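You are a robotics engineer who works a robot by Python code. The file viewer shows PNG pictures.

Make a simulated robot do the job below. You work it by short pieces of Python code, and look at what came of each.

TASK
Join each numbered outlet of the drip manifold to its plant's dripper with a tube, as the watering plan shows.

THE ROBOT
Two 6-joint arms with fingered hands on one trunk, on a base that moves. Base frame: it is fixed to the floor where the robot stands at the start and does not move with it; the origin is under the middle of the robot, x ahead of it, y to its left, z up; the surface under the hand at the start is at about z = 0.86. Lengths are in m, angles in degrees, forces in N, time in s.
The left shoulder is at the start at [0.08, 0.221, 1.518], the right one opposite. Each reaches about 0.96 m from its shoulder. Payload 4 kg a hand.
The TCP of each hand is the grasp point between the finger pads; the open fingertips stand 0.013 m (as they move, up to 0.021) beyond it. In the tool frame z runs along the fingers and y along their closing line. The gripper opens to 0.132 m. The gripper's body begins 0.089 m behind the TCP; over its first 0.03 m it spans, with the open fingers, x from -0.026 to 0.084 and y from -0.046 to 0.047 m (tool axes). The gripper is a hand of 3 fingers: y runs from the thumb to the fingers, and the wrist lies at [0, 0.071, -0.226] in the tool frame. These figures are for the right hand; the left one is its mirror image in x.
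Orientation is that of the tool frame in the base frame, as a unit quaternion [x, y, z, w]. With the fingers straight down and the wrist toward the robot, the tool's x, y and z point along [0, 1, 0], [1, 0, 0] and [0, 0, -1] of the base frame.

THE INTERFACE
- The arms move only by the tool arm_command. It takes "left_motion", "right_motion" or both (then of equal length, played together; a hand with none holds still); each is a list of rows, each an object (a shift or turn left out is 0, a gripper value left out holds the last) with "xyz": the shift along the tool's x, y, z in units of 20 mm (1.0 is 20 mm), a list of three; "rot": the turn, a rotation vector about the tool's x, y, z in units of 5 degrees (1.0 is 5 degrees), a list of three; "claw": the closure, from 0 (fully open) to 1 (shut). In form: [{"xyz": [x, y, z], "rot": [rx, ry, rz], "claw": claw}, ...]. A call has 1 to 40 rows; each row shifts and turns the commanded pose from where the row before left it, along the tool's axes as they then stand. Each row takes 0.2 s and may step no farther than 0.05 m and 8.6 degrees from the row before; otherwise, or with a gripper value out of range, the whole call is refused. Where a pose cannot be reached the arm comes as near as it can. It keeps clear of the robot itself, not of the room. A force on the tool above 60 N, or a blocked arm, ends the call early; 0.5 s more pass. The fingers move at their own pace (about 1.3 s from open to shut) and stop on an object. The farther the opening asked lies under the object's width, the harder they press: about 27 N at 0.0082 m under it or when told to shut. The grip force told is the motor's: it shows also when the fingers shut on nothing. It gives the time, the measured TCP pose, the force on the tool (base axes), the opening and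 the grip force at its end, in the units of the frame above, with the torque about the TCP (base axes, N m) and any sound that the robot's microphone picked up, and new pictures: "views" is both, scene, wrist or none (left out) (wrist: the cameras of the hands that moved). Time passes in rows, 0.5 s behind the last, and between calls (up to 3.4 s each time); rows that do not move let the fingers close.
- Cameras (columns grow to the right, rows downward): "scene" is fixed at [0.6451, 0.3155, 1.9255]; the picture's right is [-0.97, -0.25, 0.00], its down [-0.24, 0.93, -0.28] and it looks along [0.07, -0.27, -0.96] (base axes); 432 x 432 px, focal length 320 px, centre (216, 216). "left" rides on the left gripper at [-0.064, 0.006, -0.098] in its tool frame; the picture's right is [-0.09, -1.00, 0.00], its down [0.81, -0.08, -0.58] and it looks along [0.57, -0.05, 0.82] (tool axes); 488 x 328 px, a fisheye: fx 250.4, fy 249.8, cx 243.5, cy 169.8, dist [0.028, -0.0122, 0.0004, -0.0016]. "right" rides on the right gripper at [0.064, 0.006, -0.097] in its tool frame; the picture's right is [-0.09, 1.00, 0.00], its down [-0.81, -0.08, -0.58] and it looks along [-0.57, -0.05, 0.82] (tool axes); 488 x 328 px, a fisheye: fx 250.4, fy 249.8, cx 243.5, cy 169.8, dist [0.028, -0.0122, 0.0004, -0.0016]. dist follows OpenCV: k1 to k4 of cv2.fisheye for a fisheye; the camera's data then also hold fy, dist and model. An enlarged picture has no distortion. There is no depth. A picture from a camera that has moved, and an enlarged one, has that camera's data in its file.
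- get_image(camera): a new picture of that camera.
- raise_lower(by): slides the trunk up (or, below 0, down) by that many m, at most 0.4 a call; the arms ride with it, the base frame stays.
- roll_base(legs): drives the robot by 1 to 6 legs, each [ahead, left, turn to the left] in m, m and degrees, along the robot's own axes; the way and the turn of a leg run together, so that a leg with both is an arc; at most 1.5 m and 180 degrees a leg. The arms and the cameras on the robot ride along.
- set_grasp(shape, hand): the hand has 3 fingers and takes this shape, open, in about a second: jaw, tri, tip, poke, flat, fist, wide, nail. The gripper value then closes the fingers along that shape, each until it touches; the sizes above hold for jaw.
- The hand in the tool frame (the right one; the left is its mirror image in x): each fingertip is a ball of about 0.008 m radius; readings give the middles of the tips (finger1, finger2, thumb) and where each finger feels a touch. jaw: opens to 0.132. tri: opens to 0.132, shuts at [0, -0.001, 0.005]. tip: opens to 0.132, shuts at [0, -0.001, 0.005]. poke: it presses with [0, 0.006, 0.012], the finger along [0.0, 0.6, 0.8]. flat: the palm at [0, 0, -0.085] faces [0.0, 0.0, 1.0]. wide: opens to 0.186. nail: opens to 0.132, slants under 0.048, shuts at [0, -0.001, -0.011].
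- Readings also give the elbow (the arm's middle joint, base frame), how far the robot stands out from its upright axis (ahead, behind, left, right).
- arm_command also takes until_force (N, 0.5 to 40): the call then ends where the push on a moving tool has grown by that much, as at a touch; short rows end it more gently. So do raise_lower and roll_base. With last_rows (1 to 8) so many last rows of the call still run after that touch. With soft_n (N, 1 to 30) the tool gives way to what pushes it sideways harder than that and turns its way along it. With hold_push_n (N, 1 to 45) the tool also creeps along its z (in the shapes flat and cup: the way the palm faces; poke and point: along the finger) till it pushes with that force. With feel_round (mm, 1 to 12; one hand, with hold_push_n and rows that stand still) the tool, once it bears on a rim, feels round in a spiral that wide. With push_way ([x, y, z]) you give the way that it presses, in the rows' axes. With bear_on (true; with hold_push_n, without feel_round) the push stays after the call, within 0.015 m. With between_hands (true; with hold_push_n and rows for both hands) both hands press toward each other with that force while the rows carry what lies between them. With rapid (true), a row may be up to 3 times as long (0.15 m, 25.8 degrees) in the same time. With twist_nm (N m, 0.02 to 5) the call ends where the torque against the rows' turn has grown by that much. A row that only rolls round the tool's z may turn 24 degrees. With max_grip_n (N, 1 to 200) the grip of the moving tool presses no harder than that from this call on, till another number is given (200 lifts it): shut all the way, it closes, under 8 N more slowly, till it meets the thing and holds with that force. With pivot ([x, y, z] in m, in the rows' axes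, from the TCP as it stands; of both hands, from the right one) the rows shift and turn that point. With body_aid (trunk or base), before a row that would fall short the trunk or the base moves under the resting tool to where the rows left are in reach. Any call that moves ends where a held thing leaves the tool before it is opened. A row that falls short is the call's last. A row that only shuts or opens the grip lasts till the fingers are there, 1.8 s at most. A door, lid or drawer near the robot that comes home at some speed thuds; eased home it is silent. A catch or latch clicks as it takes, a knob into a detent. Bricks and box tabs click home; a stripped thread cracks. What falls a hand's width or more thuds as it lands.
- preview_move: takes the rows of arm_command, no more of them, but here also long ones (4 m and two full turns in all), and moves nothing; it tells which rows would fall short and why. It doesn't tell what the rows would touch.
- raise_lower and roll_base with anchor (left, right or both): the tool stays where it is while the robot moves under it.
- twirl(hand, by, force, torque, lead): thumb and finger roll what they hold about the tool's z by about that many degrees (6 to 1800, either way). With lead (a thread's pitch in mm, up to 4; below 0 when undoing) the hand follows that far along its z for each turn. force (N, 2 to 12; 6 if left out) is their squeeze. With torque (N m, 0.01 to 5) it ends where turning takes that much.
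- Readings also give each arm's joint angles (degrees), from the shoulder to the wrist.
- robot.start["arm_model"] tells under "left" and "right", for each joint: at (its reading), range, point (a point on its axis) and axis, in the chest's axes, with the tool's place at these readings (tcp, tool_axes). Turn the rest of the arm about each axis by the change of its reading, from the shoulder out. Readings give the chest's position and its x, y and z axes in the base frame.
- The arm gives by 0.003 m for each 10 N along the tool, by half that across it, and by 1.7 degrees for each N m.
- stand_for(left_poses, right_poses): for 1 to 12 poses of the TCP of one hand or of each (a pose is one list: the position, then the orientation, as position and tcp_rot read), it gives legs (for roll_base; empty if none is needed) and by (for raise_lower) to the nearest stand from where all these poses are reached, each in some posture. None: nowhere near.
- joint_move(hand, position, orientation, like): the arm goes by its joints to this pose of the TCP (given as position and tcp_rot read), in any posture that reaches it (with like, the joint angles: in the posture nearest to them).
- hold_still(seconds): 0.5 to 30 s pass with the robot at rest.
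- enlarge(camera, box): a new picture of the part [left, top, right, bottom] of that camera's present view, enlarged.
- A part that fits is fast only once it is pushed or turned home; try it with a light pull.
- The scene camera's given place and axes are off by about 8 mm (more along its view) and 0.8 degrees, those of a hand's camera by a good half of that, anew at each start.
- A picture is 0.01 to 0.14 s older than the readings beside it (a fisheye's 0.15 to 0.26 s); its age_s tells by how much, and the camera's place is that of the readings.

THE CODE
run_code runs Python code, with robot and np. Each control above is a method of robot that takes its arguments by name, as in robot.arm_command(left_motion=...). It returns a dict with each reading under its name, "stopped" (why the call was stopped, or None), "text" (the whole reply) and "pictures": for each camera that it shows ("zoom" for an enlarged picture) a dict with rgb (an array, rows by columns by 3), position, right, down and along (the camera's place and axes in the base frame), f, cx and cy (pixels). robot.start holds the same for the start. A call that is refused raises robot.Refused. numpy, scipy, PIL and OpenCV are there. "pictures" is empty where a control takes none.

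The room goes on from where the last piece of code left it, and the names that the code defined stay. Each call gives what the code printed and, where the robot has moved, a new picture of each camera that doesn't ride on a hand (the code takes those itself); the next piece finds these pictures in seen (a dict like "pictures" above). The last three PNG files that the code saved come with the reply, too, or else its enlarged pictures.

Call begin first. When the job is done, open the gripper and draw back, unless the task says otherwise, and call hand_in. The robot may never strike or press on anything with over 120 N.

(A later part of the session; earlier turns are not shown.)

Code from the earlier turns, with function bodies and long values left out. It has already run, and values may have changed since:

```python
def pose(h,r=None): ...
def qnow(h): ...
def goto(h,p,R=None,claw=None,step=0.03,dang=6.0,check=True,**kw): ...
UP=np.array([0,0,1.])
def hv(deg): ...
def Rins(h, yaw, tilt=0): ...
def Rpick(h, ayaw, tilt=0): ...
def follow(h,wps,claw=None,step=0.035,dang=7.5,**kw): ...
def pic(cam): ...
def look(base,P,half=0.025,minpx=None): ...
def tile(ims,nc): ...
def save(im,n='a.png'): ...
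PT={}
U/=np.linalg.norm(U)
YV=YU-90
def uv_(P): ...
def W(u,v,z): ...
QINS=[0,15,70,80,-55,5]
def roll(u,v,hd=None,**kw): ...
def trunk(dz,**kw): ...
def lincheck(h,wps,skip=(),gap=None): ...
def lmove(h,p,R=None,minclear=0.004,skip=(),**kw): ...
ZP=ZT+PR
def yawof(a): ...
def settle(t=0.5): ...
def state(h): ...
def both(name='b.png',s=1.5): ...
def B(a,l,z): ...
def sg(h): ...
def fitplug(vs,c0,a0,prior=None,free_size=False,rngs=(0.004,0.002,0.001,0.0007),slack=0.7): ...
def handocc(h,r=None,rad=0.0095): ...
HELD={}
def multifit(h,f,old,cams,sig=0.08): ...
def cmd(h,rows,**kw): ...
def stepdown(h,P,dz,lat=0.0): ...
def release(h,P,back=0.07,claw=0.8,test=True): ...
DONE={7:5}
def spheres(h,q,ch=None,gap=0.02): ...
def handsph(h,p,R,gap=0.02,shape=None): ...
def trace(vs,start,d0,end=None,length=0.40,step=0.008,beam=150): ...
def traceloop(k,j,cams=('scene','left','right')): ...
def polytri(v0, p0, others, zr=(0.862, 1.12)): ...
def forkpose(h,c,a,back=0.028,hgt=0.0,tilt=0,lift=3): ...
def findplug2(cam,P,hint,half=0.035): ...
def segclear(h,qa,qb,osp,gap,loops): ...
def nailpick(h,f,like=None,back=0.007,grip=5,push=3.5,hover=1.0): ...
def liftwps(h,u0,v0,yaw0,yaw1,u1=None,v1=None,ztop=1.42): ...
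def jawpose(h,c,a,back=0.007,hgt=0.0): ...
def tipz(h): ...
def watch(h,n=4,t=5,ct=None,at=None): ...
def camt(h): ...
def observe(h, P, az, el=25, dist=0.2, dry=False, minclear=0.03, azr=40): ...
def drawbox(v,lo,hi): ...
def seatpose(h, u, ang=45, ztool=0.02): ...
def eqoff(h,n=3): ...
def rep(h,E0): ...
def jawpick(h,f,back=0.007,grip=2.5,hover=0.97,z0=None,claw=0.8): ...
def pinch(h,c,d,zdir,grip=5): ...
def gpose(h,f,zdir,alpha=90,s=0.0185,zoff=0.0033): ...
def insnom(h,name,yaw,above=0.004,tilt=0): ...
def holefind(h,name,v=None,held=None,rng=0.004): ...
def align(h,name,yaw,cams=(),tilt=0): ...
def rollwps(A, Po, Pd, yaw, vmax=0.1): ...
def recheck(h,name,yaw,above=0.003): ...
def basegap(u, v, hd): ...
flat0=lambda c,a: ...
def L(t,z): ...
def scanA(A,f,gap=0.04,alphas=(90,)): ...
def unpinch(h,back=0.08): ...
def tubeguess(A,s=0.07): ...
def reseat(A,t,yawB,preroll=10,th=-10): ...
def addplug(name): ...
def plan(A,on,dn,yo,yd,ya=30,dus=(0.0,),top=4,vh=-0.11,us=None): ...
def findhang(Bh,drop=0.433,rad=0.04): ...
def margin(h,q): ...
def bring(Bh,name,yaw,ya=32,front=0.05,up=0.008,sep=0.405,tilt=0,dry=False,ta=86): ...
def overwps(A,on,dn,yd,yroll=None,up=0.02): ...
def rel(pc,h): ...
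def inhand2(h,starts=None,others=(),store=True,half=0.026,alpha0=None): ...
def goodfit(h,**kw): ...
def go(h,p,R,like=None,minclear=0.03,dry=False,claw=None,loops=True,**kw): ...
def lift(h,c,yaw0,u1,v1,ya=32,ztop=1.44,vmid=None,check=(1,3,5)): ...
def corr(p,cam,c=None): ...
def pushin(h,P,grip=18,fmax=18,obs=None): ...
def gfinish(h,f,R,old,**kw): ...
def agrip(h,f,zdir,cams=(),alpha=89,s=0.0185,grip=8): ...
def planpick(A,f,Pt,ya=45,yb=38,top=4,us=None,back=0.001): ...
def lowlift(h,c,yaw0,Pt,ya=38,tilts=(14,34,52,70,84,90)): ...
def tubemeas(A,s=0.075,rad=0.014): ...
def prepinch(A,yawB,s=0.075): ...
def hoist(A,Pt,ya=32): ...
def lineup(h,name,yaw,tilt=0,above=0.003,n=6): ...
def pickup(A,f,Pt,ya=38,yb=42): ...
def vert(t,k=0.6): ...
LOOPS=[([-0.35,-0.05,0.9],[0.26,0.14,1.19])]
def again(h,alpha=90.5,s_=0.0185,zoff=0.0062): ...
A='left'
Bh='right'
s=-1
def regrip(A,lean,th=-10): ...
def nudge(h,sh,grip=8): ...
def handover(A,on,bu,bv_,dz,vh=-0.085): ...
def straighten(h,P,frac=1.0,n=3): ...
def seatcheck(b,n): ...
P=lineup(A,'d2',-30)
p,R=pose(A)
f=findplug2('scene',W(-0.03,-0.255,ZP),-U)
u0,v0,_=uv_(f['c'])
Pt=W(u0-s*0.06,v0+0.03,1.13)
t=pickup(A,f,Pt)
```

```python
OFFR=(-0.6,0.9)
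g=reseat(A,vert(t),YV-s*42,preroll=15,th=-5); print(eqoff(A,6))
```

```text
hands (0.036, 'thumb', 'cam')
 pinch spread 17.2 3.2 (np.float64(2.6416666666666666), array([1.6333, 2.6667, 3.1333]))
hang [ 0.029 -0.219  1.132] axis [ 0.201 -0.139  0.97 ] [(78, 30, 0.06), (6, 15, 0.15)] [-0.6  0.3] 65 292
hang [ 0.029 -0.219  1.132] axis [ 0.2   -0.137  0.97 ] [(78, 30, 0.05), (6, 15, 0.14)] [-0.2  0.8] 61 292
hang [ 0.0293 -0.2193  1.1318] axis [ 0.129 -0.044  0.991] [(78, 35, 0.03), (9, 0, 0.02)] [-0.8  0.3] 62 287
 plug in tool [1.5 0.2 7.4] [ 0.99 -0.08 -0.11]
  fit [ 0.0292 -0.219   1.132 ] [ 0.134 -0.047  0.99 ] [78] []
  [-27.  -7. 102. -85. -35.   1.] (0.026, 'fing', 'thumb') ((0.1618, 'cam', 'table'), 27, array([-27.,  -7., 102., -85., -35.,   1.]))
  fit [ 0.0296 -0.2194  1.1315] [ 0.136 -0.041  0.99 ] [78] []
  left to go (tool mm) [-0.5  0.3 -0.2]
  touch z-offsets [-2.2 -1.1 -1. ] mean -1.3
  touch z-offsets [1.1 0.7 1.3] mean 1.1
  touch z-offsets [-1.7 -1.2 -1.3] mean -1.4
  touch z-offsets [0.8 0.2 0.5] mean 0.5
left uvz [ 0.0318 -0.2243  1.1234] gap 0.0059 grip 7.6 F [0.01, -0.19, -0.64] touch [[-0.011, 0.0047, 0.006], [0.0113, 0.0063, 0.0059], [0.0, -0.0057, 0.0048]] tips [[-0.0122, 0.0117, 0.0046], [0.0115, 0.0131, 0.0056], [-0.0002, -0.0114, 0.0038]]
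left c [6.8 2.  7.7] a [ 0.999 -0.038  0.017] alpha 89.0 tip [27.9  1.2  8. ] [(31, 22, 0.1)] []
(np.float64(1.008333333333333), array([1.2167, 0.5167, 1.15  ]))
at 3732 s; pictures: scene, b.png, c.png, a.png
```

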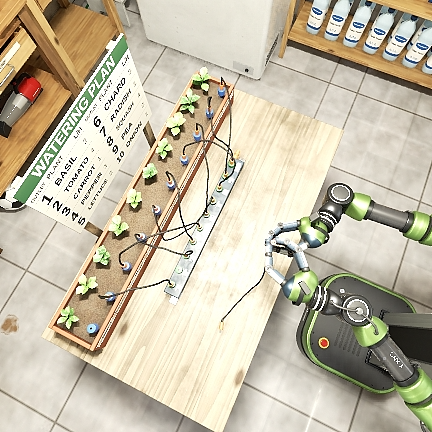

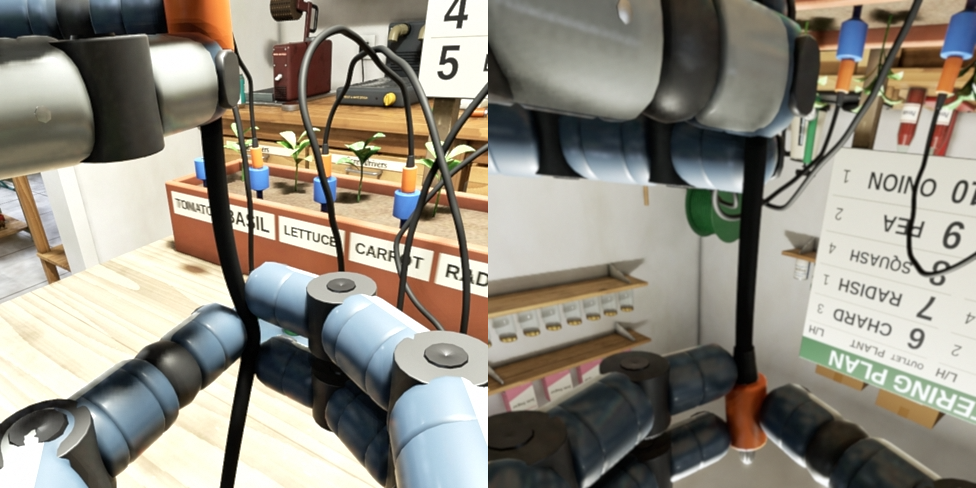

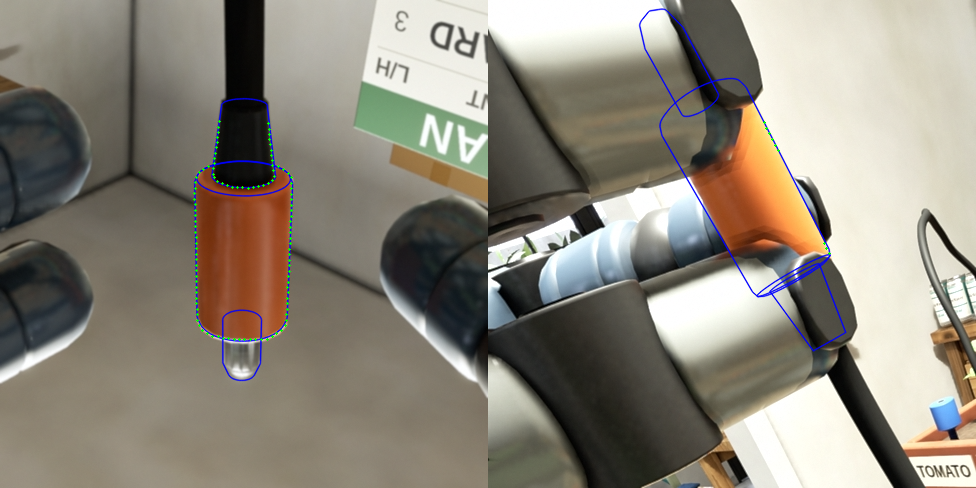

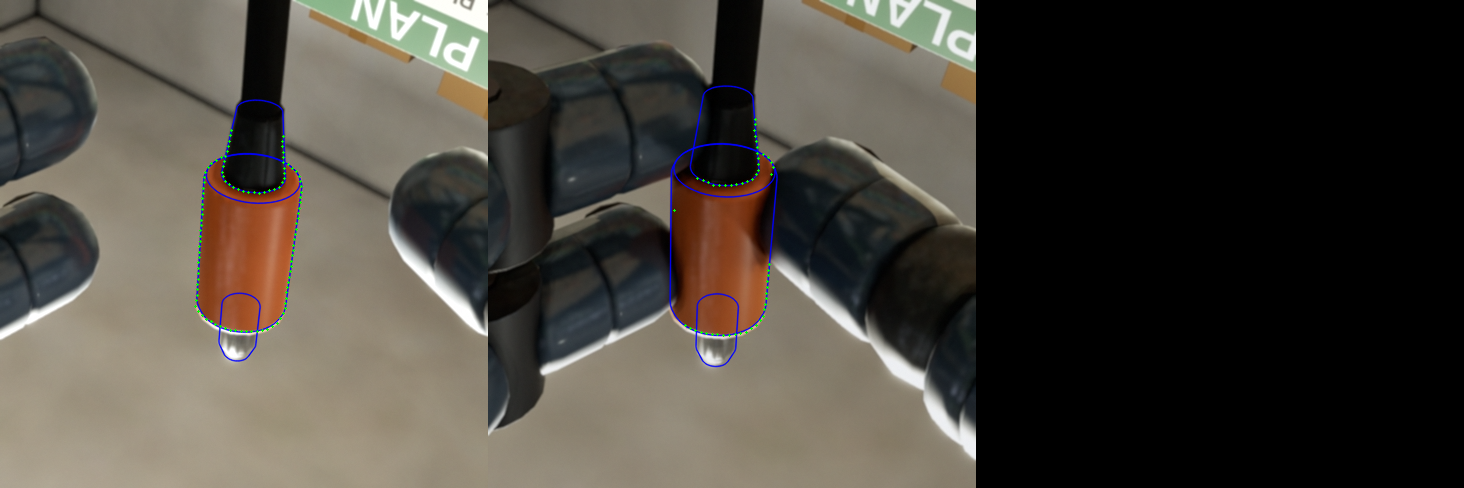

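```python
def vgrip(h,zt=0.0056,grip=8):
    p,R=pose(h); ct,at=HELD[h]; cmd(h,[{'claw':0.8},{'claw':0.72},{}],max_grip_n=200); settle(1.0); f=dict(c=p+R@ct,a=R@at)
    for k in range(7):
        f=multifit(h,f,[],[h],sig=0.05); p,R=pose(h); c=R.T@(f['c']-p); print(np.round(c*1000,1))
        e=np.array([c[0]+sg(h)*0.0075,0,c[2]-zt])
        if abs(e[2])<0.0004 and abs(e[0])<0.001: break
        goto(h,p+R@e*0.9,R,check=False); settle(0.7)
    cmd(h,[{'claw':c} for c in (0.74,0.78,0.82,0.85,0.88)],max_grip_n=4); cmd(h,[{'claw':1.0},{}],max_grip_n=4); o=eqoff(h); print(o)
    if o[0] is None or abs(o[0])>2: raise Exception('bad')
    HELD[h]=(np.array([c[0],ct[1],c[2]]),at)
    cmd(h,[{'claw':1.0},{}],max_grip_n=grip); settle(0.5); g=goodfit(h); print(eqoff(h,6)); save(g['ims'][0])
vgrip(A)
```

```text
fit [ 0.0283 -0.219   1.1307] [ 0.137 -0.041  0.99 ] [78] []
[6.5 0.7 7.1]
  fit [ 0.0288 -0.2187  1.1322] [ 0.138 -0.04   0.99 ] [78] []
[8.6 0.8 5.6]
  fit [ 0.0292 -0.2188  1.132 ] [ 0.139 -0.044  0.989] [78] []
[7.3 0.9 5.7]
(np.float64(-0.43333333333333346), array([-1.3   , -0.7667,  0.1667]))
left c [ 7.6 -0.   5.2] a [ 0.999 -0.044 -0.008] alpha 90.5 tip [28.7 -1.   5. ] [(31, 22, 0.07)] []
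(np.float64(-0.9541666666666665), array([-1.4   , -1.55  , -0.4333]))
at 3747 s; pictures: scene, a.png
```

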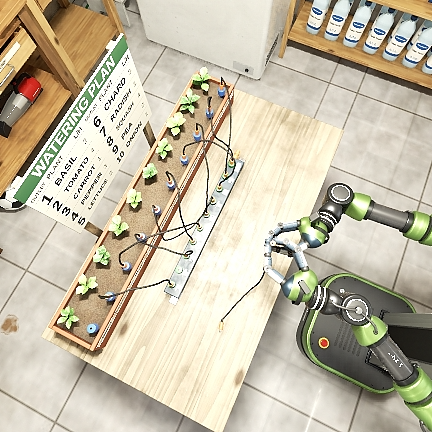

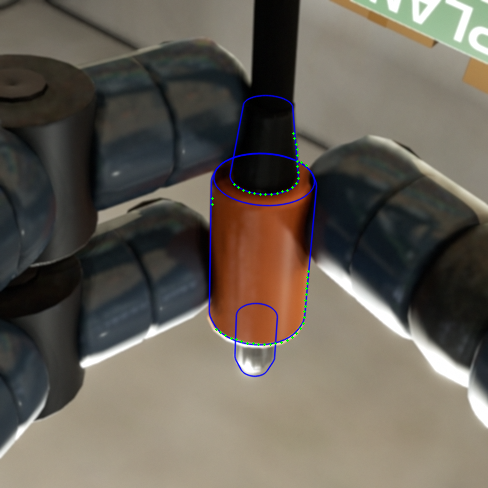

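```python
vgrip(A,0.0063)
```

```text
fit [ 0.0292 -0.2189  1.1319] [ 0.139 -0.044  0.989] [78] []
[7.2 0.8 5.6]
  fit [ 0.0293 -0.219   1.1318] [ 0.138 -0.042  0.99 ] [78] []
[7.1 0.8 5.5]
  fit [ 0.0291 -0.2192  1.1312] [ 0.14  -0.044  0.989] [78] []
[7.9 1.7 7. ]
  fit [ 0.0297 -0.2204  1.1315] [ 0.139 -0.044  0.989] [78] []
[7.7 1.2 6.3]
(np.float64(0.2916666666666675), array([-0.3   ,  0.6667,  0.4   ]))
left c [8.9 1.5 7.9] a [ 0.999 -0.031 -0.006] alpha 90.4 tip [30.   0.8  7.7] [(35, 21, 0.11)] []
(np.float64(0.39999999999999974), array([-0.3167,  1.0833,  0.4167]))
at 3762 s; pictures: scene, a.png
```

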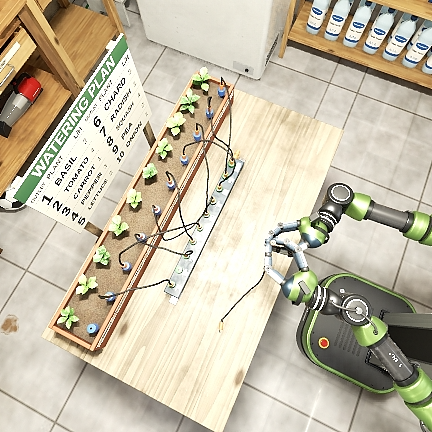

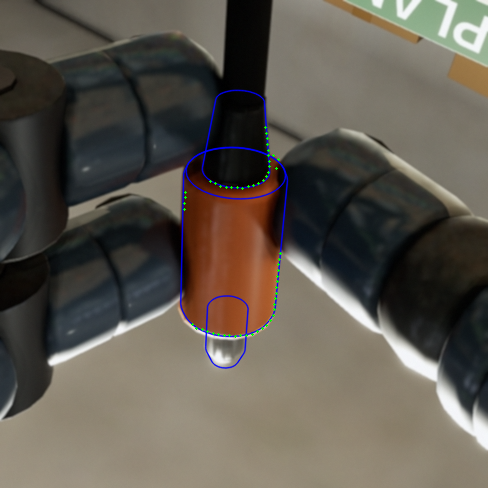

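```python
for i in range(3):
    HELD[A]=(np.array([0.0077,0.0012,0.0063]),HELD[A][1]); g=goodfit(A); print(eqoff(A,5)); 
state(A); save(g['ims'][0])
```

```text
left c [8.3 1.6 7.2] a [ 1.    -0.03   0.007] alpha 89.6 tip [29.4  0.9  7.3] [(35, 21, 0.06)] []
(np.float64(0.3999999999999996), array([-0.66,  0.94,  0.66]))
left c [8.3 1.6 7.2] a [ 1.    -0.03   0.007] alpha 89.6 tip [29.4  0.9  7.3] [(34, 21, 0.08)] []
(np.float64(0.8649999999999994), array([-0.16,  1.06,  1.28]))
left c [8.2 1.6 7.1] a [ 0.999 -0.031  0.008] alpha 89.6 tip [29.3  0.9  7.2] [(34, 21, 0.07)] []
(np.float64(0.6799999999999999), array([-0.28,  1.2 ,  0.9 ]))
left uvz [ 0.033  -0.2247  1.1231] gap 0.0071 grip 8.0 F [-0.16, -0.05, 0.44] touch [[-0.0108, 0.0047, 0.0053], [0.0107, 0.0068, 0.0065], [0.0003, -0.0058, 0.0044]] tips [[-0.012, 0.0109, 0.0054], [0.0119, 0.0131, 0.005], [-0.0005, -0.0119, 0.0032]]
at 3770 s; pictures: scene, a.png
```

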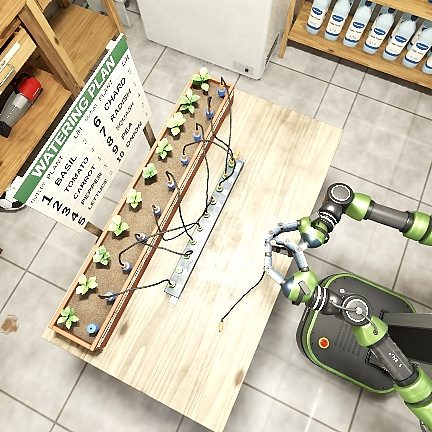

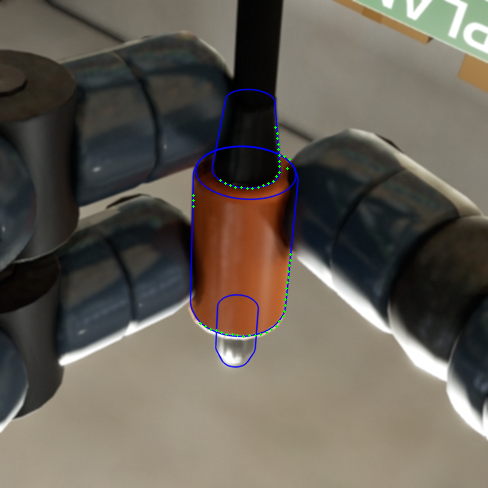

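```python
vgrip(A,0.00585)
```

```text
fit [ 0.0295 -0.2203  1.1316] [ 0.14  -0.044  0.989] [78] []
[7.7 1.3 6.5]
  fit [ 0.0283 -0.2187  1.1314] [ 0.14  -0.045  0.989] [78] []
[7.5 1.8 5.4]
  fit [ 0.0284 -0.2189  1.1314] [ 0.139 -0.043  0.989] [78] []
[7.5 1.8 5.3]
  fit [ 0.0301 -0.2194  1.1305] [ 0.138 -0.043  0.989] [78] []
[8.1 1.1 6.1]
(np.float64(0.6666666666666674), array([-0.5   ,  1.2333,  0.9667]))
left c [8.7 0.7 7. ] a [ 0.999 -0.042  0.024] alpha 88.6 tip [29.7 -0.2  7.5] [(31, 21, 0.07)] []
(np.float64(0.39166666666666616), array([-1.5333,  1.    ,  1.05  ]))
at 3785 s; pictures: scene, a.png
```

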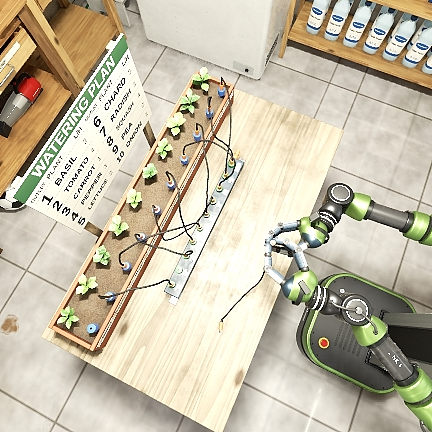

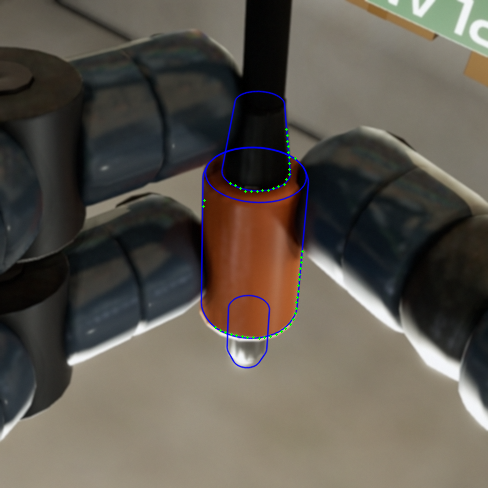

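```python
for zt in (0.0056,0.0056,0.0057):
    vgrip(A,zt); o,d=eqoff(A,6); print('==>',o,HELD[A][0][2])
    if -0.85<o<0.15: break
```

```text
fit [ 0.0301 -0.2193  1.1306] [ 0.14  -0.043  0.989] [78] []
[8.2 1.1 6.3]
  fit [ 0.0301 -0.2193  1.1306] [ 0.139 -0.043  0.989] [78] []
[8.2 1.1 6.2]
  fit [ 0.0289 -0.2186  1.1318] [ 0.139 -0.048  0.989] [77] []
[7.  1.5 5.1]
  fit [ 0.0289 -0.2186  1.1317] [ 0.138 -0.046  0.989] [78] []
[7.1 1.5 5.1]
  fit [ 0.0286 -0.2186  1.1317] [ 0.136 -0.046  0.99 ] [78] []
[6.7 0.8 6. ]
(np.float64(0.4416666666666666), array([0.5   , 0.8667, 0.2   ]))
left c [6.9 0.6 6. ] a [ 1.    -0.01  -0.018] alpha 91.0 tip [28.   0.4  5.6] [(33, 21, 0.05)] []
(np.float64(-0.17916666666666686), array([ 0.3667,  0.15  , -0.6167]))
==> -0.4250000000000002 0.005983023880269921
at 3805 s; pictures: scene, a.png
```

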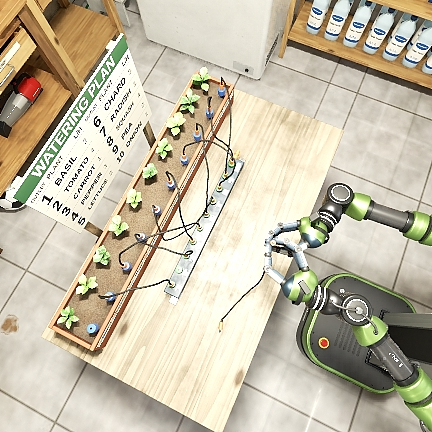

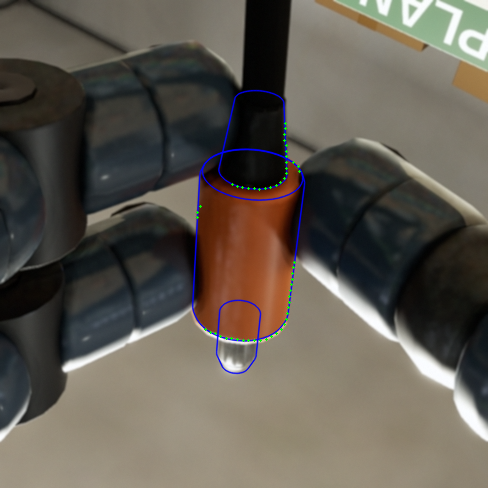

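```python
unpinch(Bh,0.07); settle(0.5); print(eqoff(A,4))
hoist(A,W(0.095,-0.205,1.435))
out=plan(A,'o2','d1',-9,-30,vh=-0.08)
```

```text
unpinch gaps (0.024, 'thumb', 'fing') (0.037, 'thumb', 'fing')
(np.float64(-0.14375), array([ 0.475,  0.7  , -0.875]))
right [  6  -2  84  99 -88   1] -> [ -5 -11  97  94 -47  -6] 3 vias, clear>= 0.01 range [-0.06 -0.27  1.04] [-0.03 -0.24  1.05]
((0.1828, 'cam', 'table'), 10, array([-16.,  19., 137., -26., -69., -81.]))
(np.float64(0.3625000000000002), array([0.7 , 0.65, 0.05]))
0.0 (24.9, 0.375, -0.66, -0.06, [[2, -1, 73, 116, -38, -32, 0.021], [-47, 31, 100, -64, -68, -49, 0.244], [19, -8, 91, 92, -75, -8, 0.081], [-54, 35, 113, -66, -79, -64, 0.263], [0, 32, 41, 96, -71, -18, 0.117]])
0.0 (24.4, 0.325, -0.69, -0.12, [[-6, 0, 81, 107, -27, -19, 0.019], [-40, 35, 105, -56, -68, -60, 0.203], [10, -7, 100, 89, -65, 3, 0.081], [-47, 41, 117, -58, -81, -74, 0.23], [5, 35, 46, 92, -75, -9, 0.117]])
0.0 (24.2, 0.375, -0.69, -0.12, [[2, 0, 82, 102, -34, -15, 0.019], [-44, 39, 97, -61, -68, -55, 0.219], [18, -5, 98, 89, -73, 3, 0.081], [-51, 44, 109, -62, -80, -69, 0.245], [0, 34, 47, 93, -71, -9, 0.117]])
0.0 (24.1, 0.425, -0.66, -0.06, [[10, 0, 72, 110, -45, -27, 0.02], [-50, 36, 91, -69, -69, -44, 0.262], [27, -5, 88, 91, -82, -7, 0.081], [-57, 39, 104, -70, -79, -59, 0.281], [-5, 32, 40, 98, -66, -19, 0.117]])
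at 3829 s; pictures: scene
```

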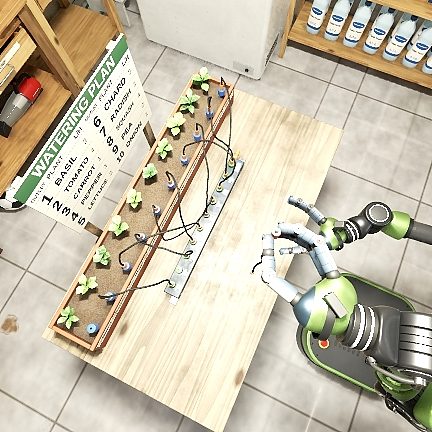

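```python
f=handover(A,'o2',0.372,-0.668,-0.085)
```

```text
base [  0.368  -0.83   -0.029 -10.2  ]
clear (0.1481, 'palm', 'table', 'right') hands (0.155, 'elbow', 'elbow') margin 10 rows 23 [-51.  37. 116. -61. -78. -68.] [ 27. -14. 103.  90. -82.  -0.]
base [  0.371  -0.667  -0.029 -10.   ]
[ 0.1863 -0.0831  1.4355] [ 0.1444 -0.1304  1.0207] [-51.7  36.1 117.6 -62.1 -78.3 -68. ] [ 27.1 -14.7 104.5  90.1 -81.9  -0.7] (np.float64(0.4583333333333329), array([0.6   , 0.3667, 0.4333]))
hang [ 0.1887 -0.0834  1.0034] axis [-0.012 -0.021 -1.   ] [(78, 33, 0.07), (58, 29, 0.15)] [0.4 0.6] 44 356
at 3853 s; pictures: scene, b.png
```

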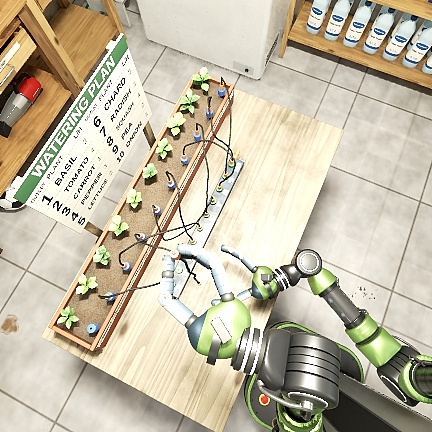

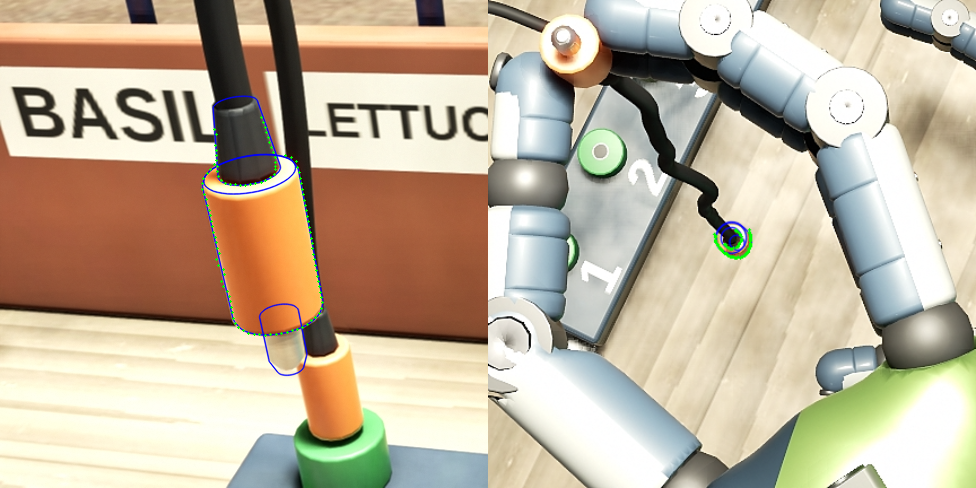

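```python
OFFR=(-0.4,1.1)
g=agrip(Bh,f,hv(YV-s*12),alpha=90.5); print(eqoff(Bh,6),eqoff(A,6))
```

```text
right [ 27 -15 104  90 -82  -1] -> [ 26 -17 105  89 -78  -1] 0 vias, clear>= 0.03 range [ 0.15 -0.14  1.01] [ 0.15 -0.13  1.02]
  fit [ 0.1898 -0.0828  1.0019] [-0.022 -0.026 -0.999] [77] []
  fit [ 0.1887 -0.0834  1.0029] [-0.005 -0.025 -1.   ] [69] []
  left to go (tool mm) [ 1.2  0.6 -1.9]
  fit [ 0.1881 -0.0846  1.0038] [-0.003 -0.02  -1.   ] [72] []
  left to go (tool mm) [ 0.2 -0.  -1.4]
  fit [ 0.1883 -0.0835  1.0033] [-0.006 -0.026 -1.   ] [71] []
  left to go (tool mm) [-0.1 -0.1  0.3]
  touch z-offsets [-1.7 -0.2  0.1] mean -0.5
  touch z-offsets [0.5 1.4 0.4] mean 0.7
right uvz [ 0.1865 -0.0918  1.0113] gap 0.0069 grip 7.6 F [-0.35, 0.21, 0.43] touch [[0.011, 0.0036, 0.0054], [-0.0118, 0.0053, 0.0062], [0.0003, -0.0061, 0.0048]] tips [[0.0121, 0.0101, 0.0055], [-0.0118, 0.0111, 0.0067], [-0.0007, -0.0125, 0.0043]]
right c [-7.4 -0.4  7.6] a [-0.996 -0.065  0.055] alpha 86.8 tip [-28.4  -1.8   8.7] [(21, 19, 0.06)] []
right c [-7.4 -0.4  7.5] a [-0.996 -0.067  0.051] alpha 87.1 tip [-28.5  -1.9   8.6] [(22, 19, 0.06)] zc 5.6
(np.float64(0.21666666666666776), array([ 0.45  , -1.0167,  0.7167])) (np.float64(0.3916666666666669), array([0.45  , 0.55  , 0.2833]))
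at 3891 s; pictures: scene, a.png
```

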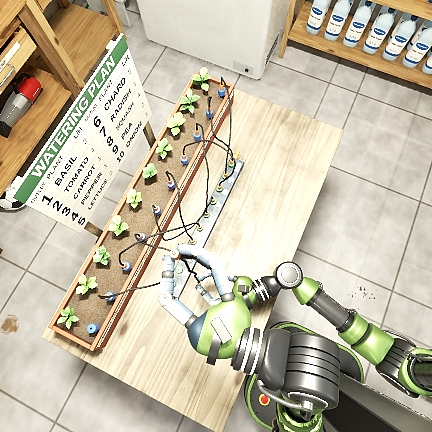

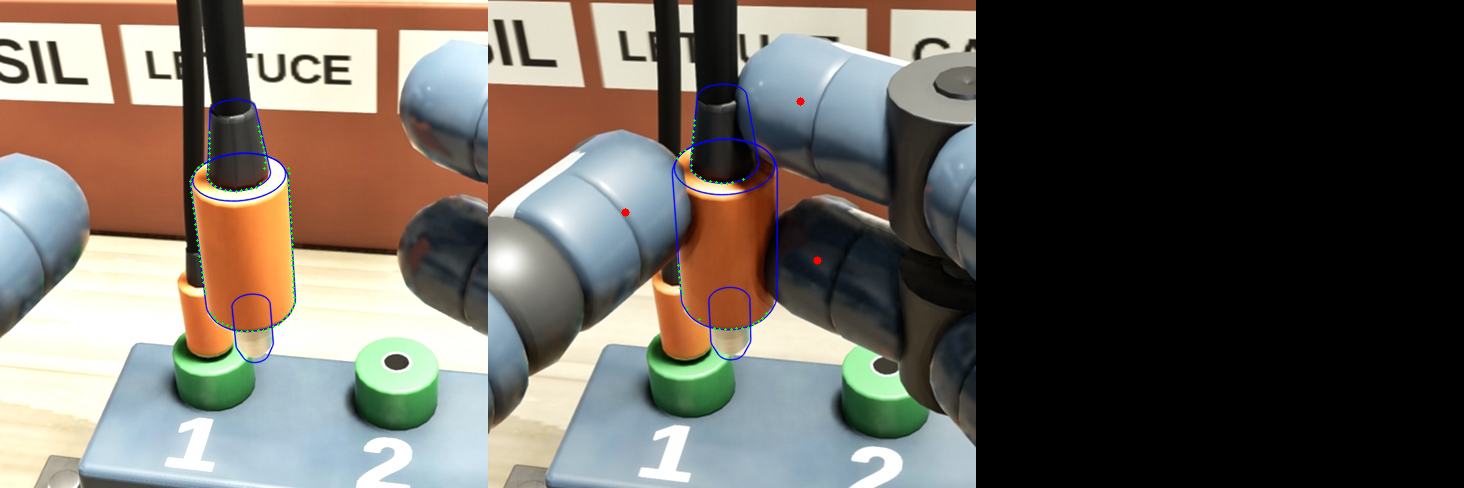

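```python
HELD[Bh]=(np.array([-0.0074,-0.0004,0.0072]),np.array([-0.9995,-0.03,0.0]))
for zt in (0.0061,0.006,0.006):
    vgrip(Bh,zt); o,d=eqoff(Bh,6); print('==>',o,HELD[Bh][0][2])
    if -0.7<o<0.5 and 0.005<HELD[Bh][0][2]<0.0068: break
print(eqoff(A,4))
```

```text
fit [ 0.1882 -0.0845  1.0031] [-0.01  -0.015 -1.   ] [72] []
[-8.  -0.3  7.8]
  fit [ 0.1891 -0.0835  1.0035] [-0.013 -0.014 -1.   ] [69] []
[-7.2 -0.2  6.2]
(np.float64(-0.2916666666666662), array([-0.8667, -0.2333, -0.0333]))
right c [-7.2  0.2  5.9] a [-0.998 -0.058  0.007] alpha 89.6 tip [-28.2  -1.1   6.1] [(21, 19, 0.05)] []
right c [-6.8  0.2  5.5] a [-0.998 -0.059  0.014] alpha 89.2 tip [-27.9  -1.    5.8] [(21, 19, 0.01)] zc 4.9
(np.float64(-0.12083333333333303), array([-0.75  ,  0.0333,  0.1167]))
==> -0.11666666666666681 0.005495946470008171
(np.float64(0.2312499999999999), array([0.025, 0.25 , 0.325]))
at 3911 s; pictures: scene, a.png
```

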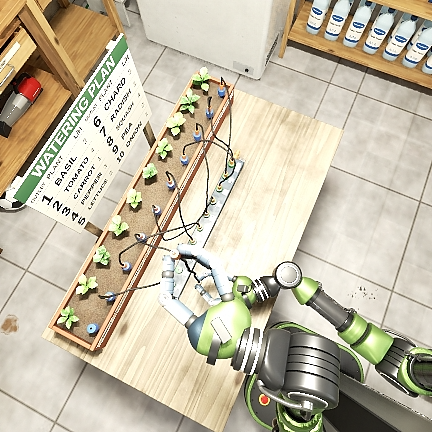

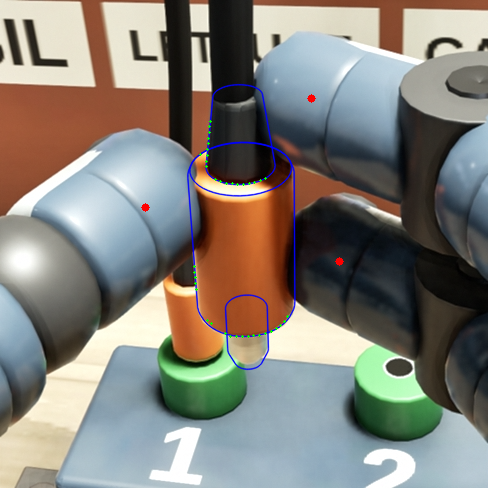

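```python
lmove(A,pose(Bh)[0]+UP*0.412,Rpick(A,YV+s*32,88),step=0.008)
bring(Bh,'o2',-9,ya=32,ta=88); settle(0.7)
P=lineup(Bh,'o2',-9); print(eqoff(Bh),eqoff(A),qnow(Bh)); both('b.png')
```

```text
clear (0.0071, 'thumb', 'po1', 'right') hands (0.162, 'elbow', 'elbow') margin 13 rows 18 [-45.  31. 102. -61. -66. -52.] [  1.  -3.  81. 103. -33. -20.]
right c [-6.9  0.2  5.7] a [-0.998 -0.058  0.021] alpha 88.8 tip [-28.   -1.    6.1] [(28, 20, 0.05)] []
  hole o2 [-0.7 -0.2] 0.95
  tip over hole [1.  0.1 6.8] lean 0.6
right c [-7.   0.2  5.9] a [-0.998 -0.058  0.019] alpha 88.9 tip [-28.1  -1.    6.3] [(30, 20, 0.05)] []
  hole o2 [-0.6 -0.3] 0.92
  tip over hole [-0.3 -0.4  3.8] lean 0.1
(np.float64(0.1333333333333332), array([-0.4667,  0.4   ,  0.3   ])) (np.float64(0.24166666666666647), array([0.4667, 0.4333, 0.0333])) [  1.1  -3.2  80.9 104.1 -33.1 -20.4]
at 3921 s; pictures: scene, a.png, b.png
```

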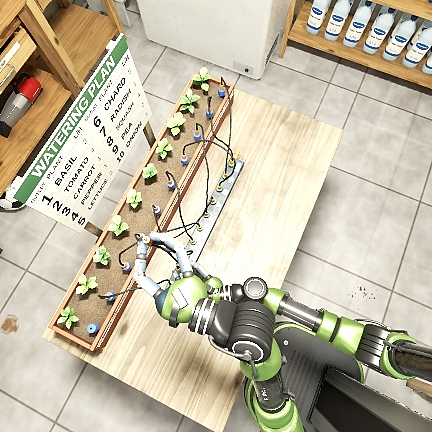

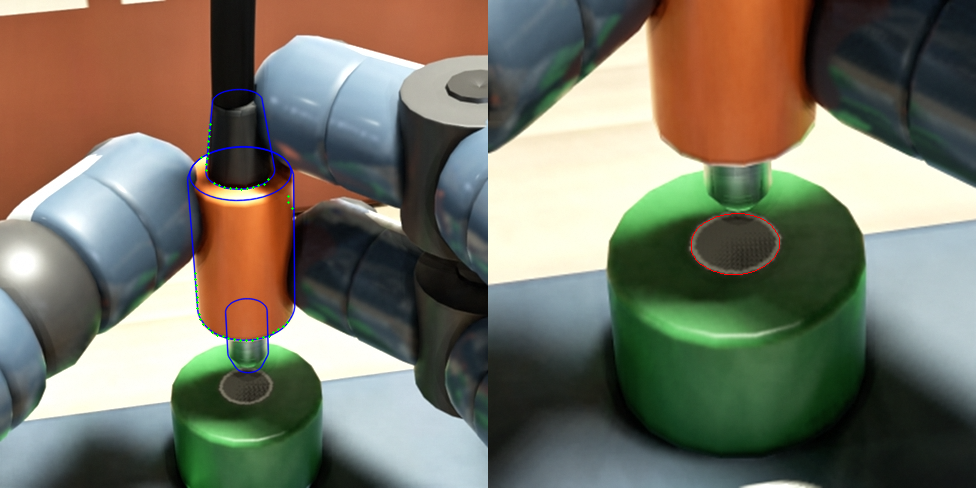

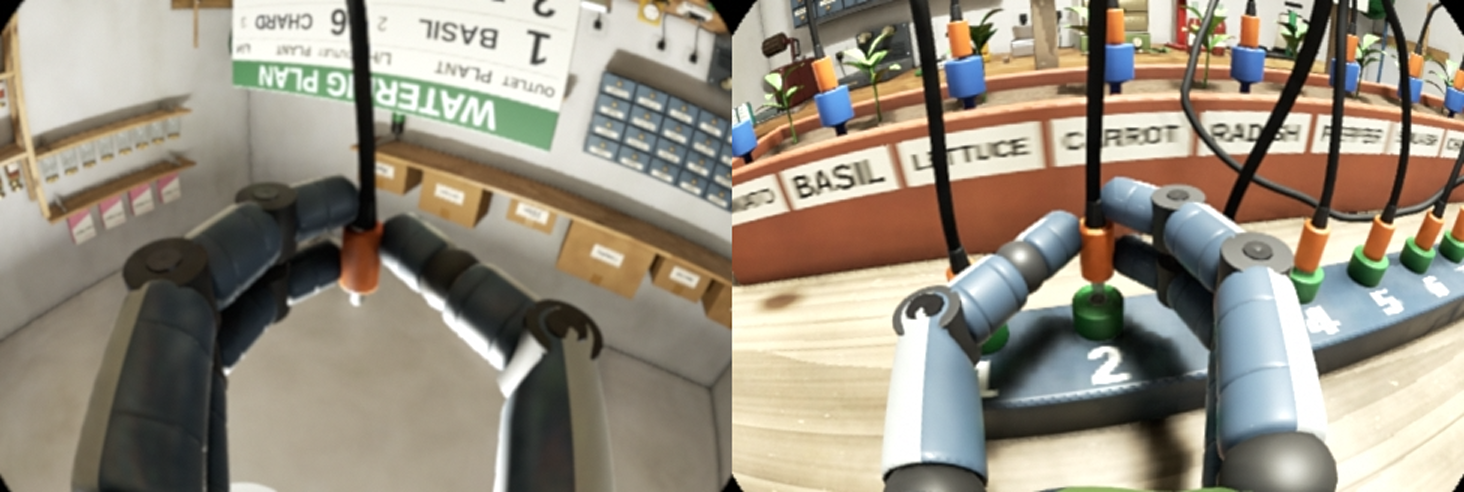

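```python
ok=pushin(Bh,P,fmax=16); print(eqoff(Bh),eqoff(A))
if ok:
    release(Bh,P,back=0.06,claw=0.85); addplug('o2')
    lmove(Bh,W(0.13,-0.11,0.99),Rins('right',YV+20,0),step=0.012,claw=0.5,max_grip_n=200); settle(0.5)
    wps=overwps(A,'o2','d1',30,33); both('a.png')
```

```text
heard: snap
2.8:-0.4 0.4:0.2 -0.1:0.2 -0.8:-0.1 -2.0:1.0 -5.2:2.5 -4.1:4.5 -5.7:5.3 -6.1:6.7 -7.0:8.8 -7.4:11.0 -8.5:12.1 -11.7:8.6 [1.  0.  8.6]
SNAP
(np.float64(0.03333333333333299), array([-1.9333, -0.3333,  1.2   ])) (np.float64(0.024999999999999634), array([-0.0333,  0.1333,  0.    ]))
   [ -0.7  -0.1 -11.7] [1.62 0.04 6.76] 17.8
   [ -1.   -0.1 -11.6] [2.45 0.77 3.76] 17.8
   [ -0.4  -0.  -11.6] [ 2.23  0.92 -0.16] 17.6
   [ -0.7  -0.2 -11.2] [ 2.44  1.37 -0.43] 18.1
   [ -0.5   0.9 -10.1] [ 2.95  1.02 -3.55] 18.2
pull -3.55 moved 1.7
right uvz [ 0.184  -0.0668  0.9278] gap 0.0209 grip 0.0 F [0.2, 0.5, 0.0] touch None tips [[0.0117, 0.0185, 0.0053], [-0.0119, 0.0186, 0.0051], [0.0002, -0.0192, 0.0038]]
[0.2268 0.0297 1.3133] [-36.  31. 105. -39. -74. -39.] 0.0 0.381
[0.2789 0.0595 1.2773] [-26.  30. 105. -13. -80. -25.] 0.0 0.361
[0.3474 0.0957 1.2273] [-14.  29.  98.  15. -79. -16.] 0.0 0.351
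[0.3813 0.1    1.1773] [ -6.  26.  91.  41. -77.  -7.] 0.0 0.332
[0.4021 0.1    1.1273] [ -1.  25.  80.  65. -75.  -1.] 0.0 0.313
[0.4355 0.1068 1.0747] [  2.  25.  65.  91. -72.  -1.] 0.0 0.314
[0.4255 0.1242 1.0397] [  1.  30.  51.  94. -71. -11.] 0.0 0.298
((0.0289, 'tip', 'd1'), 35, array([  1.,  30.,  51.,  94., -71., -11.]))
seated (0.0294, 'fing', 'plants') (0.0275, 'fing', 'plants') [  1.  33.  40.  96. -72. -19.]
at 3954 s; pictures: scene, b.png, a.png
```

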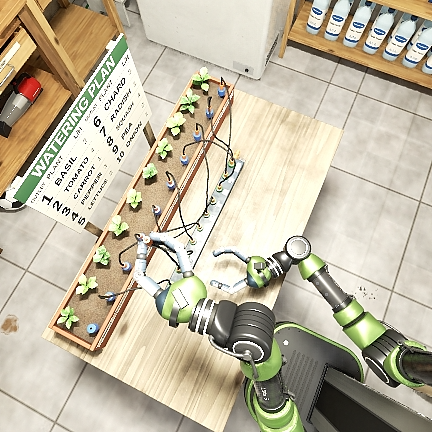

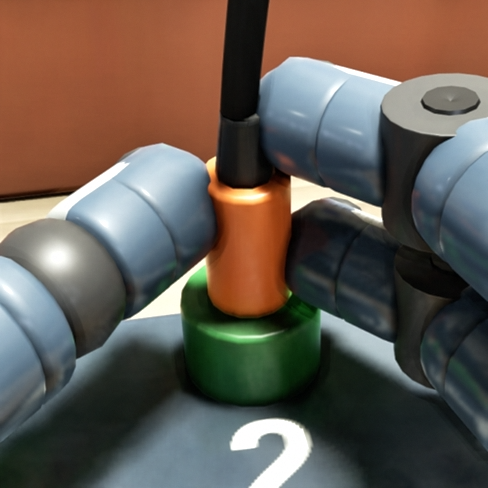

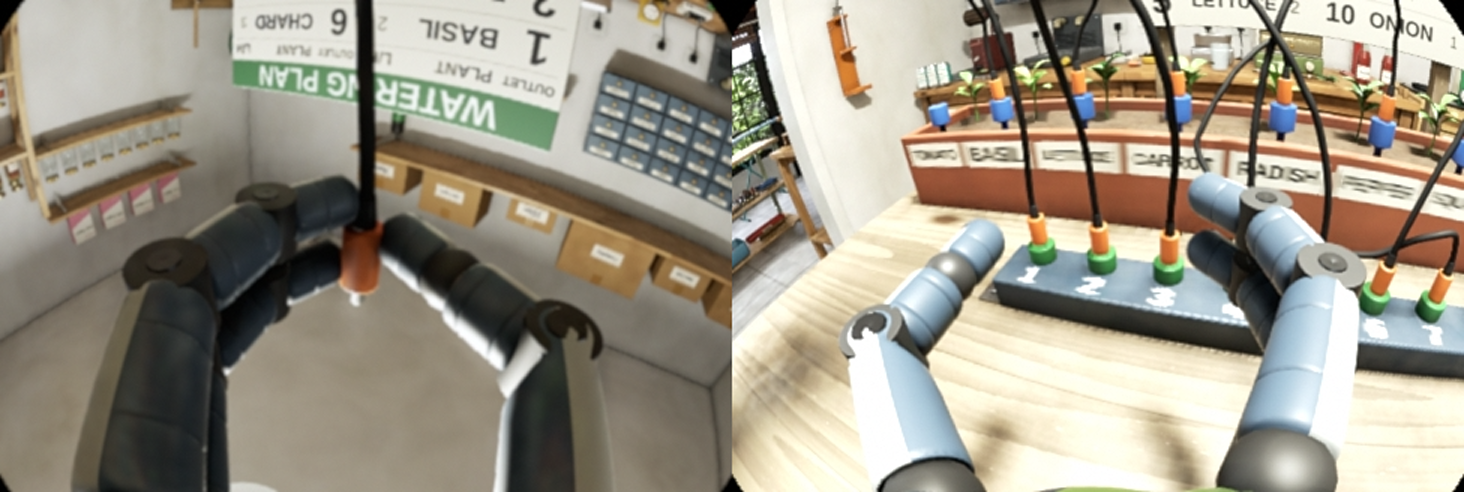

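```python
w2=list(wps)
for i,(u,v,z) in {1:(0.285,0.045,1.28),2:(0.362,0.075,1.24),3:(0.405,0.085,1.195),4:(0.428,0.095,1.137)}.items(): w2[i]=(W(u,v,z),wps[i][1])
print([round(np.linalg.norm(p-PT['o2']-UP*0.032),3) for p,R in w2],lincheck(A,w2))
follow(A,w2[:4],step=0.012,dang=4); state(A); print(eqoff(A))
follow(A,w2[4:6],step=0.012,dang=4); settle(0.7); state(A); print(eqoff(A)); both('a.png')
z=look(pic('scene'),W(0.30,0.05,1.05),0.18); save(z['rgb'],'b.png')
```

```text
[np.float64(0.381), np.float64(0.363), np.float64(0.364), np.float64(0.356), np.float64(0.336), np.float64(0.314), np.float64(0.298)] ((0.0289, 'tip', 'd1'), 32, array([  1.,  30.,  51.,  94., -71., -11.]))
left uvz [0.4056 0.0841 1.1961] gap 0.0085 grip 8.6 F [-0.4, 1.0, -0.2] touch [[-0.0108, 0.0038, 0.0049], [0.0119, 0.0062, 0.0041], [-0.0002, -0.0068, 0.0044]] tips [[-0.0114, 0.0087, 0.0047], [0.0122, 0.0122, 0.0047], [0.0003, -0.0128, 0.0038]]
(np.float64(0.08333333333333304), array([ 0.6   ,  0.2   , -0.2333]))
left uvz [0.4365 0.1077 1.0757] gap 0.0085 grip 8.3 F [0.07, -0.03, 0.01] touch [[-0.0114, 0.0031, 0.0049], [0.0119, 0.0056, 0.0054], [0.0001, -0.0071, 0.0039]] tips [[-0.0114, 0.0087, 0.0047], [0.0122, 0.0122, 0.0047], [0.0003, -0.0128, 0.0038]]
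(np.float64(0.24999999999999956), array([-0.1667,  0.3667,  0.4   ]))
at 3972 s; pictures: scene, a.png, b.png
```

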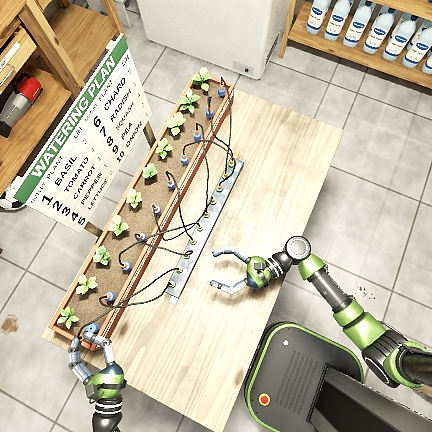

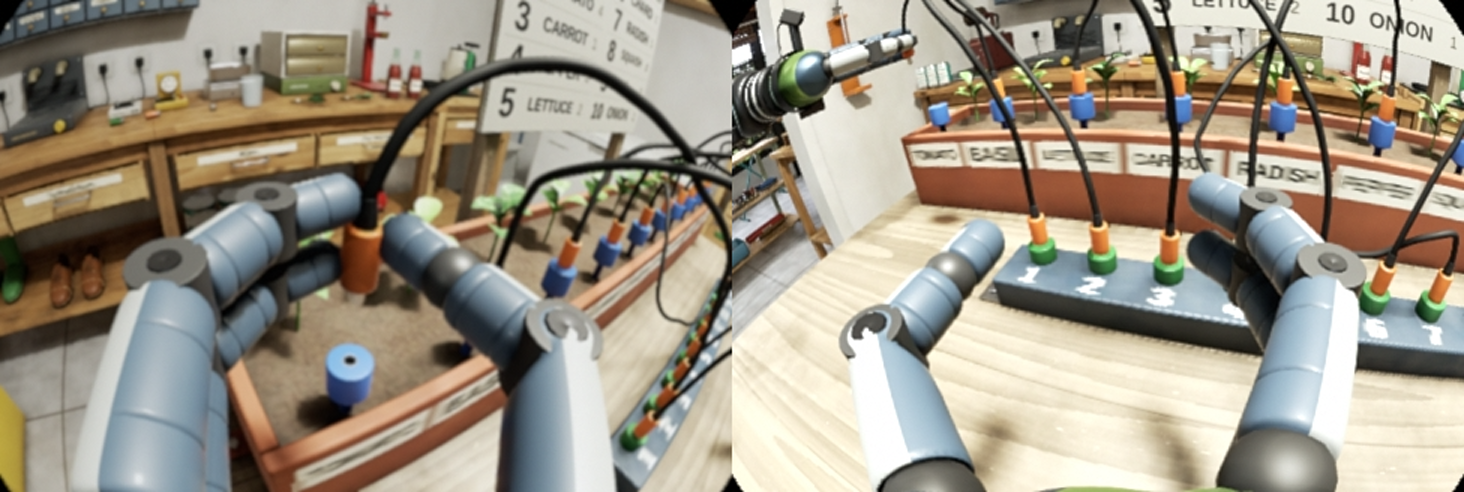

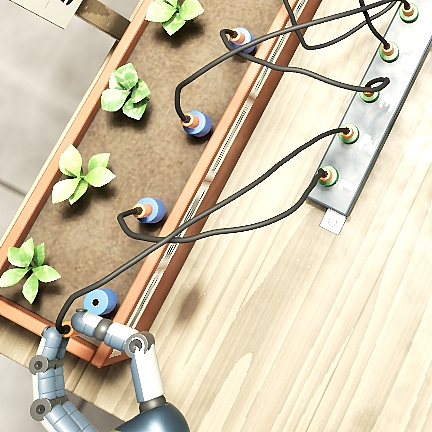

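```python
follow(A,w2[6:],step=0.008,dang=4); settle(0.7)
P=lineup(A,'d1',-30); print(eqoff(A,4),qnow(A))
```

```text
left c [6.9 0.6 5.4] a [ 0.998  0.015 -0.067] alpha 93.8 tip [28.   0.9  4. ] [(30, 18, 0.07)] []
  hole d1 [-0.5  0.5] 0.99
  tip over hole [-1.7 -0.9 18.7] lean 2.9
left c [7.  0.6 5.3] a [ 0.997  0.019 -0.078] alpha 94.5 tip [28.   1.   3.7] [(31, 20, 0.05)] []
  hole d1 [-0.7  1.2] 0.99
  tip over hole [-0.1  0.4  3.8] lean 1.0
(np.float64(0.3687499999999997), array([0.55 , 0.125, 0.4  ])) [  1.   31.1  44.4  98.2 -72.6 -18.2]
at 3989 s; pictures: scene, a.png
```

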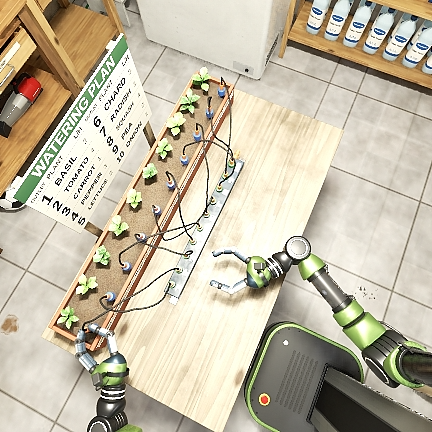

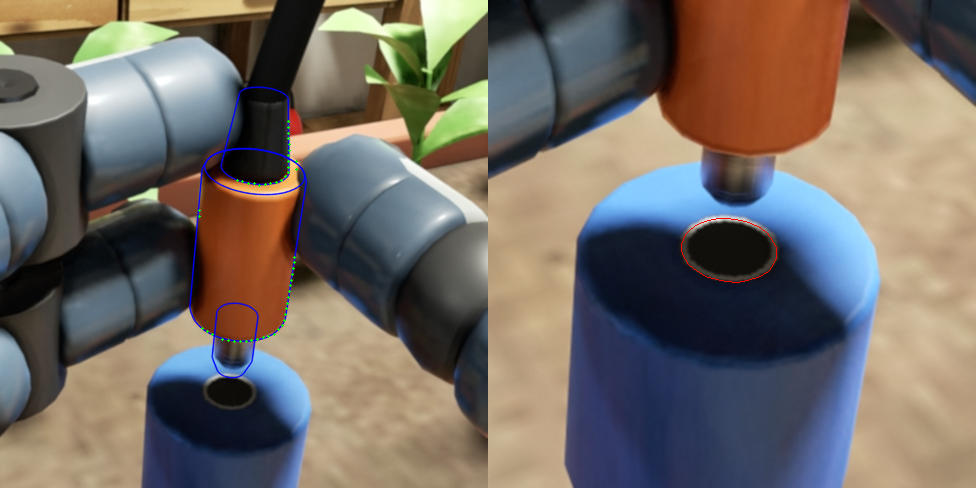

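```python
p,R=pose(A); v=look(pic(A),p+R@np.array([0.012,0,0.006]),0.022); ims=[]
for az in (-0.078,-0.04,-0.015):
    at=np.array([1,0.018,az]); at/=np.linalg.norm(at); a0=R@at
    f_=fitplug([v|{'occ':handocc(A)}],p+R@np.array([0.007,0.0006,0.0056]),a0,prior=lambda c,aa,a0=a0,c0=p+R@np.array([0.007,0.0006,0.0058]):np.r_[(aa-a0)/0.002,(c-c0)/0.002],rngs=(0.001,0.0007))
    print(az,np.round(R.T@(f_['c']-p)*1000,1),np.round(R.T@f_['a'],3),f_['rms']); ims.append(f_['ims'][0])
save(tile(ims,3))
```

```text
-0.078 [6.7 0.6 4.9] [ 0.997  0.018 -0.078] [(27, 19, 0.05)]
-0.04 [5.5 0.8 3.4] [ 0.999  0.018 -0.04 ] [(25, 19, 0.04)]
-0.015 [4.7 1.  2.4] [ 1.     0.017 -0.015] [(25, 19, 0.05)]
at 3993 s; pictures: a.png
```

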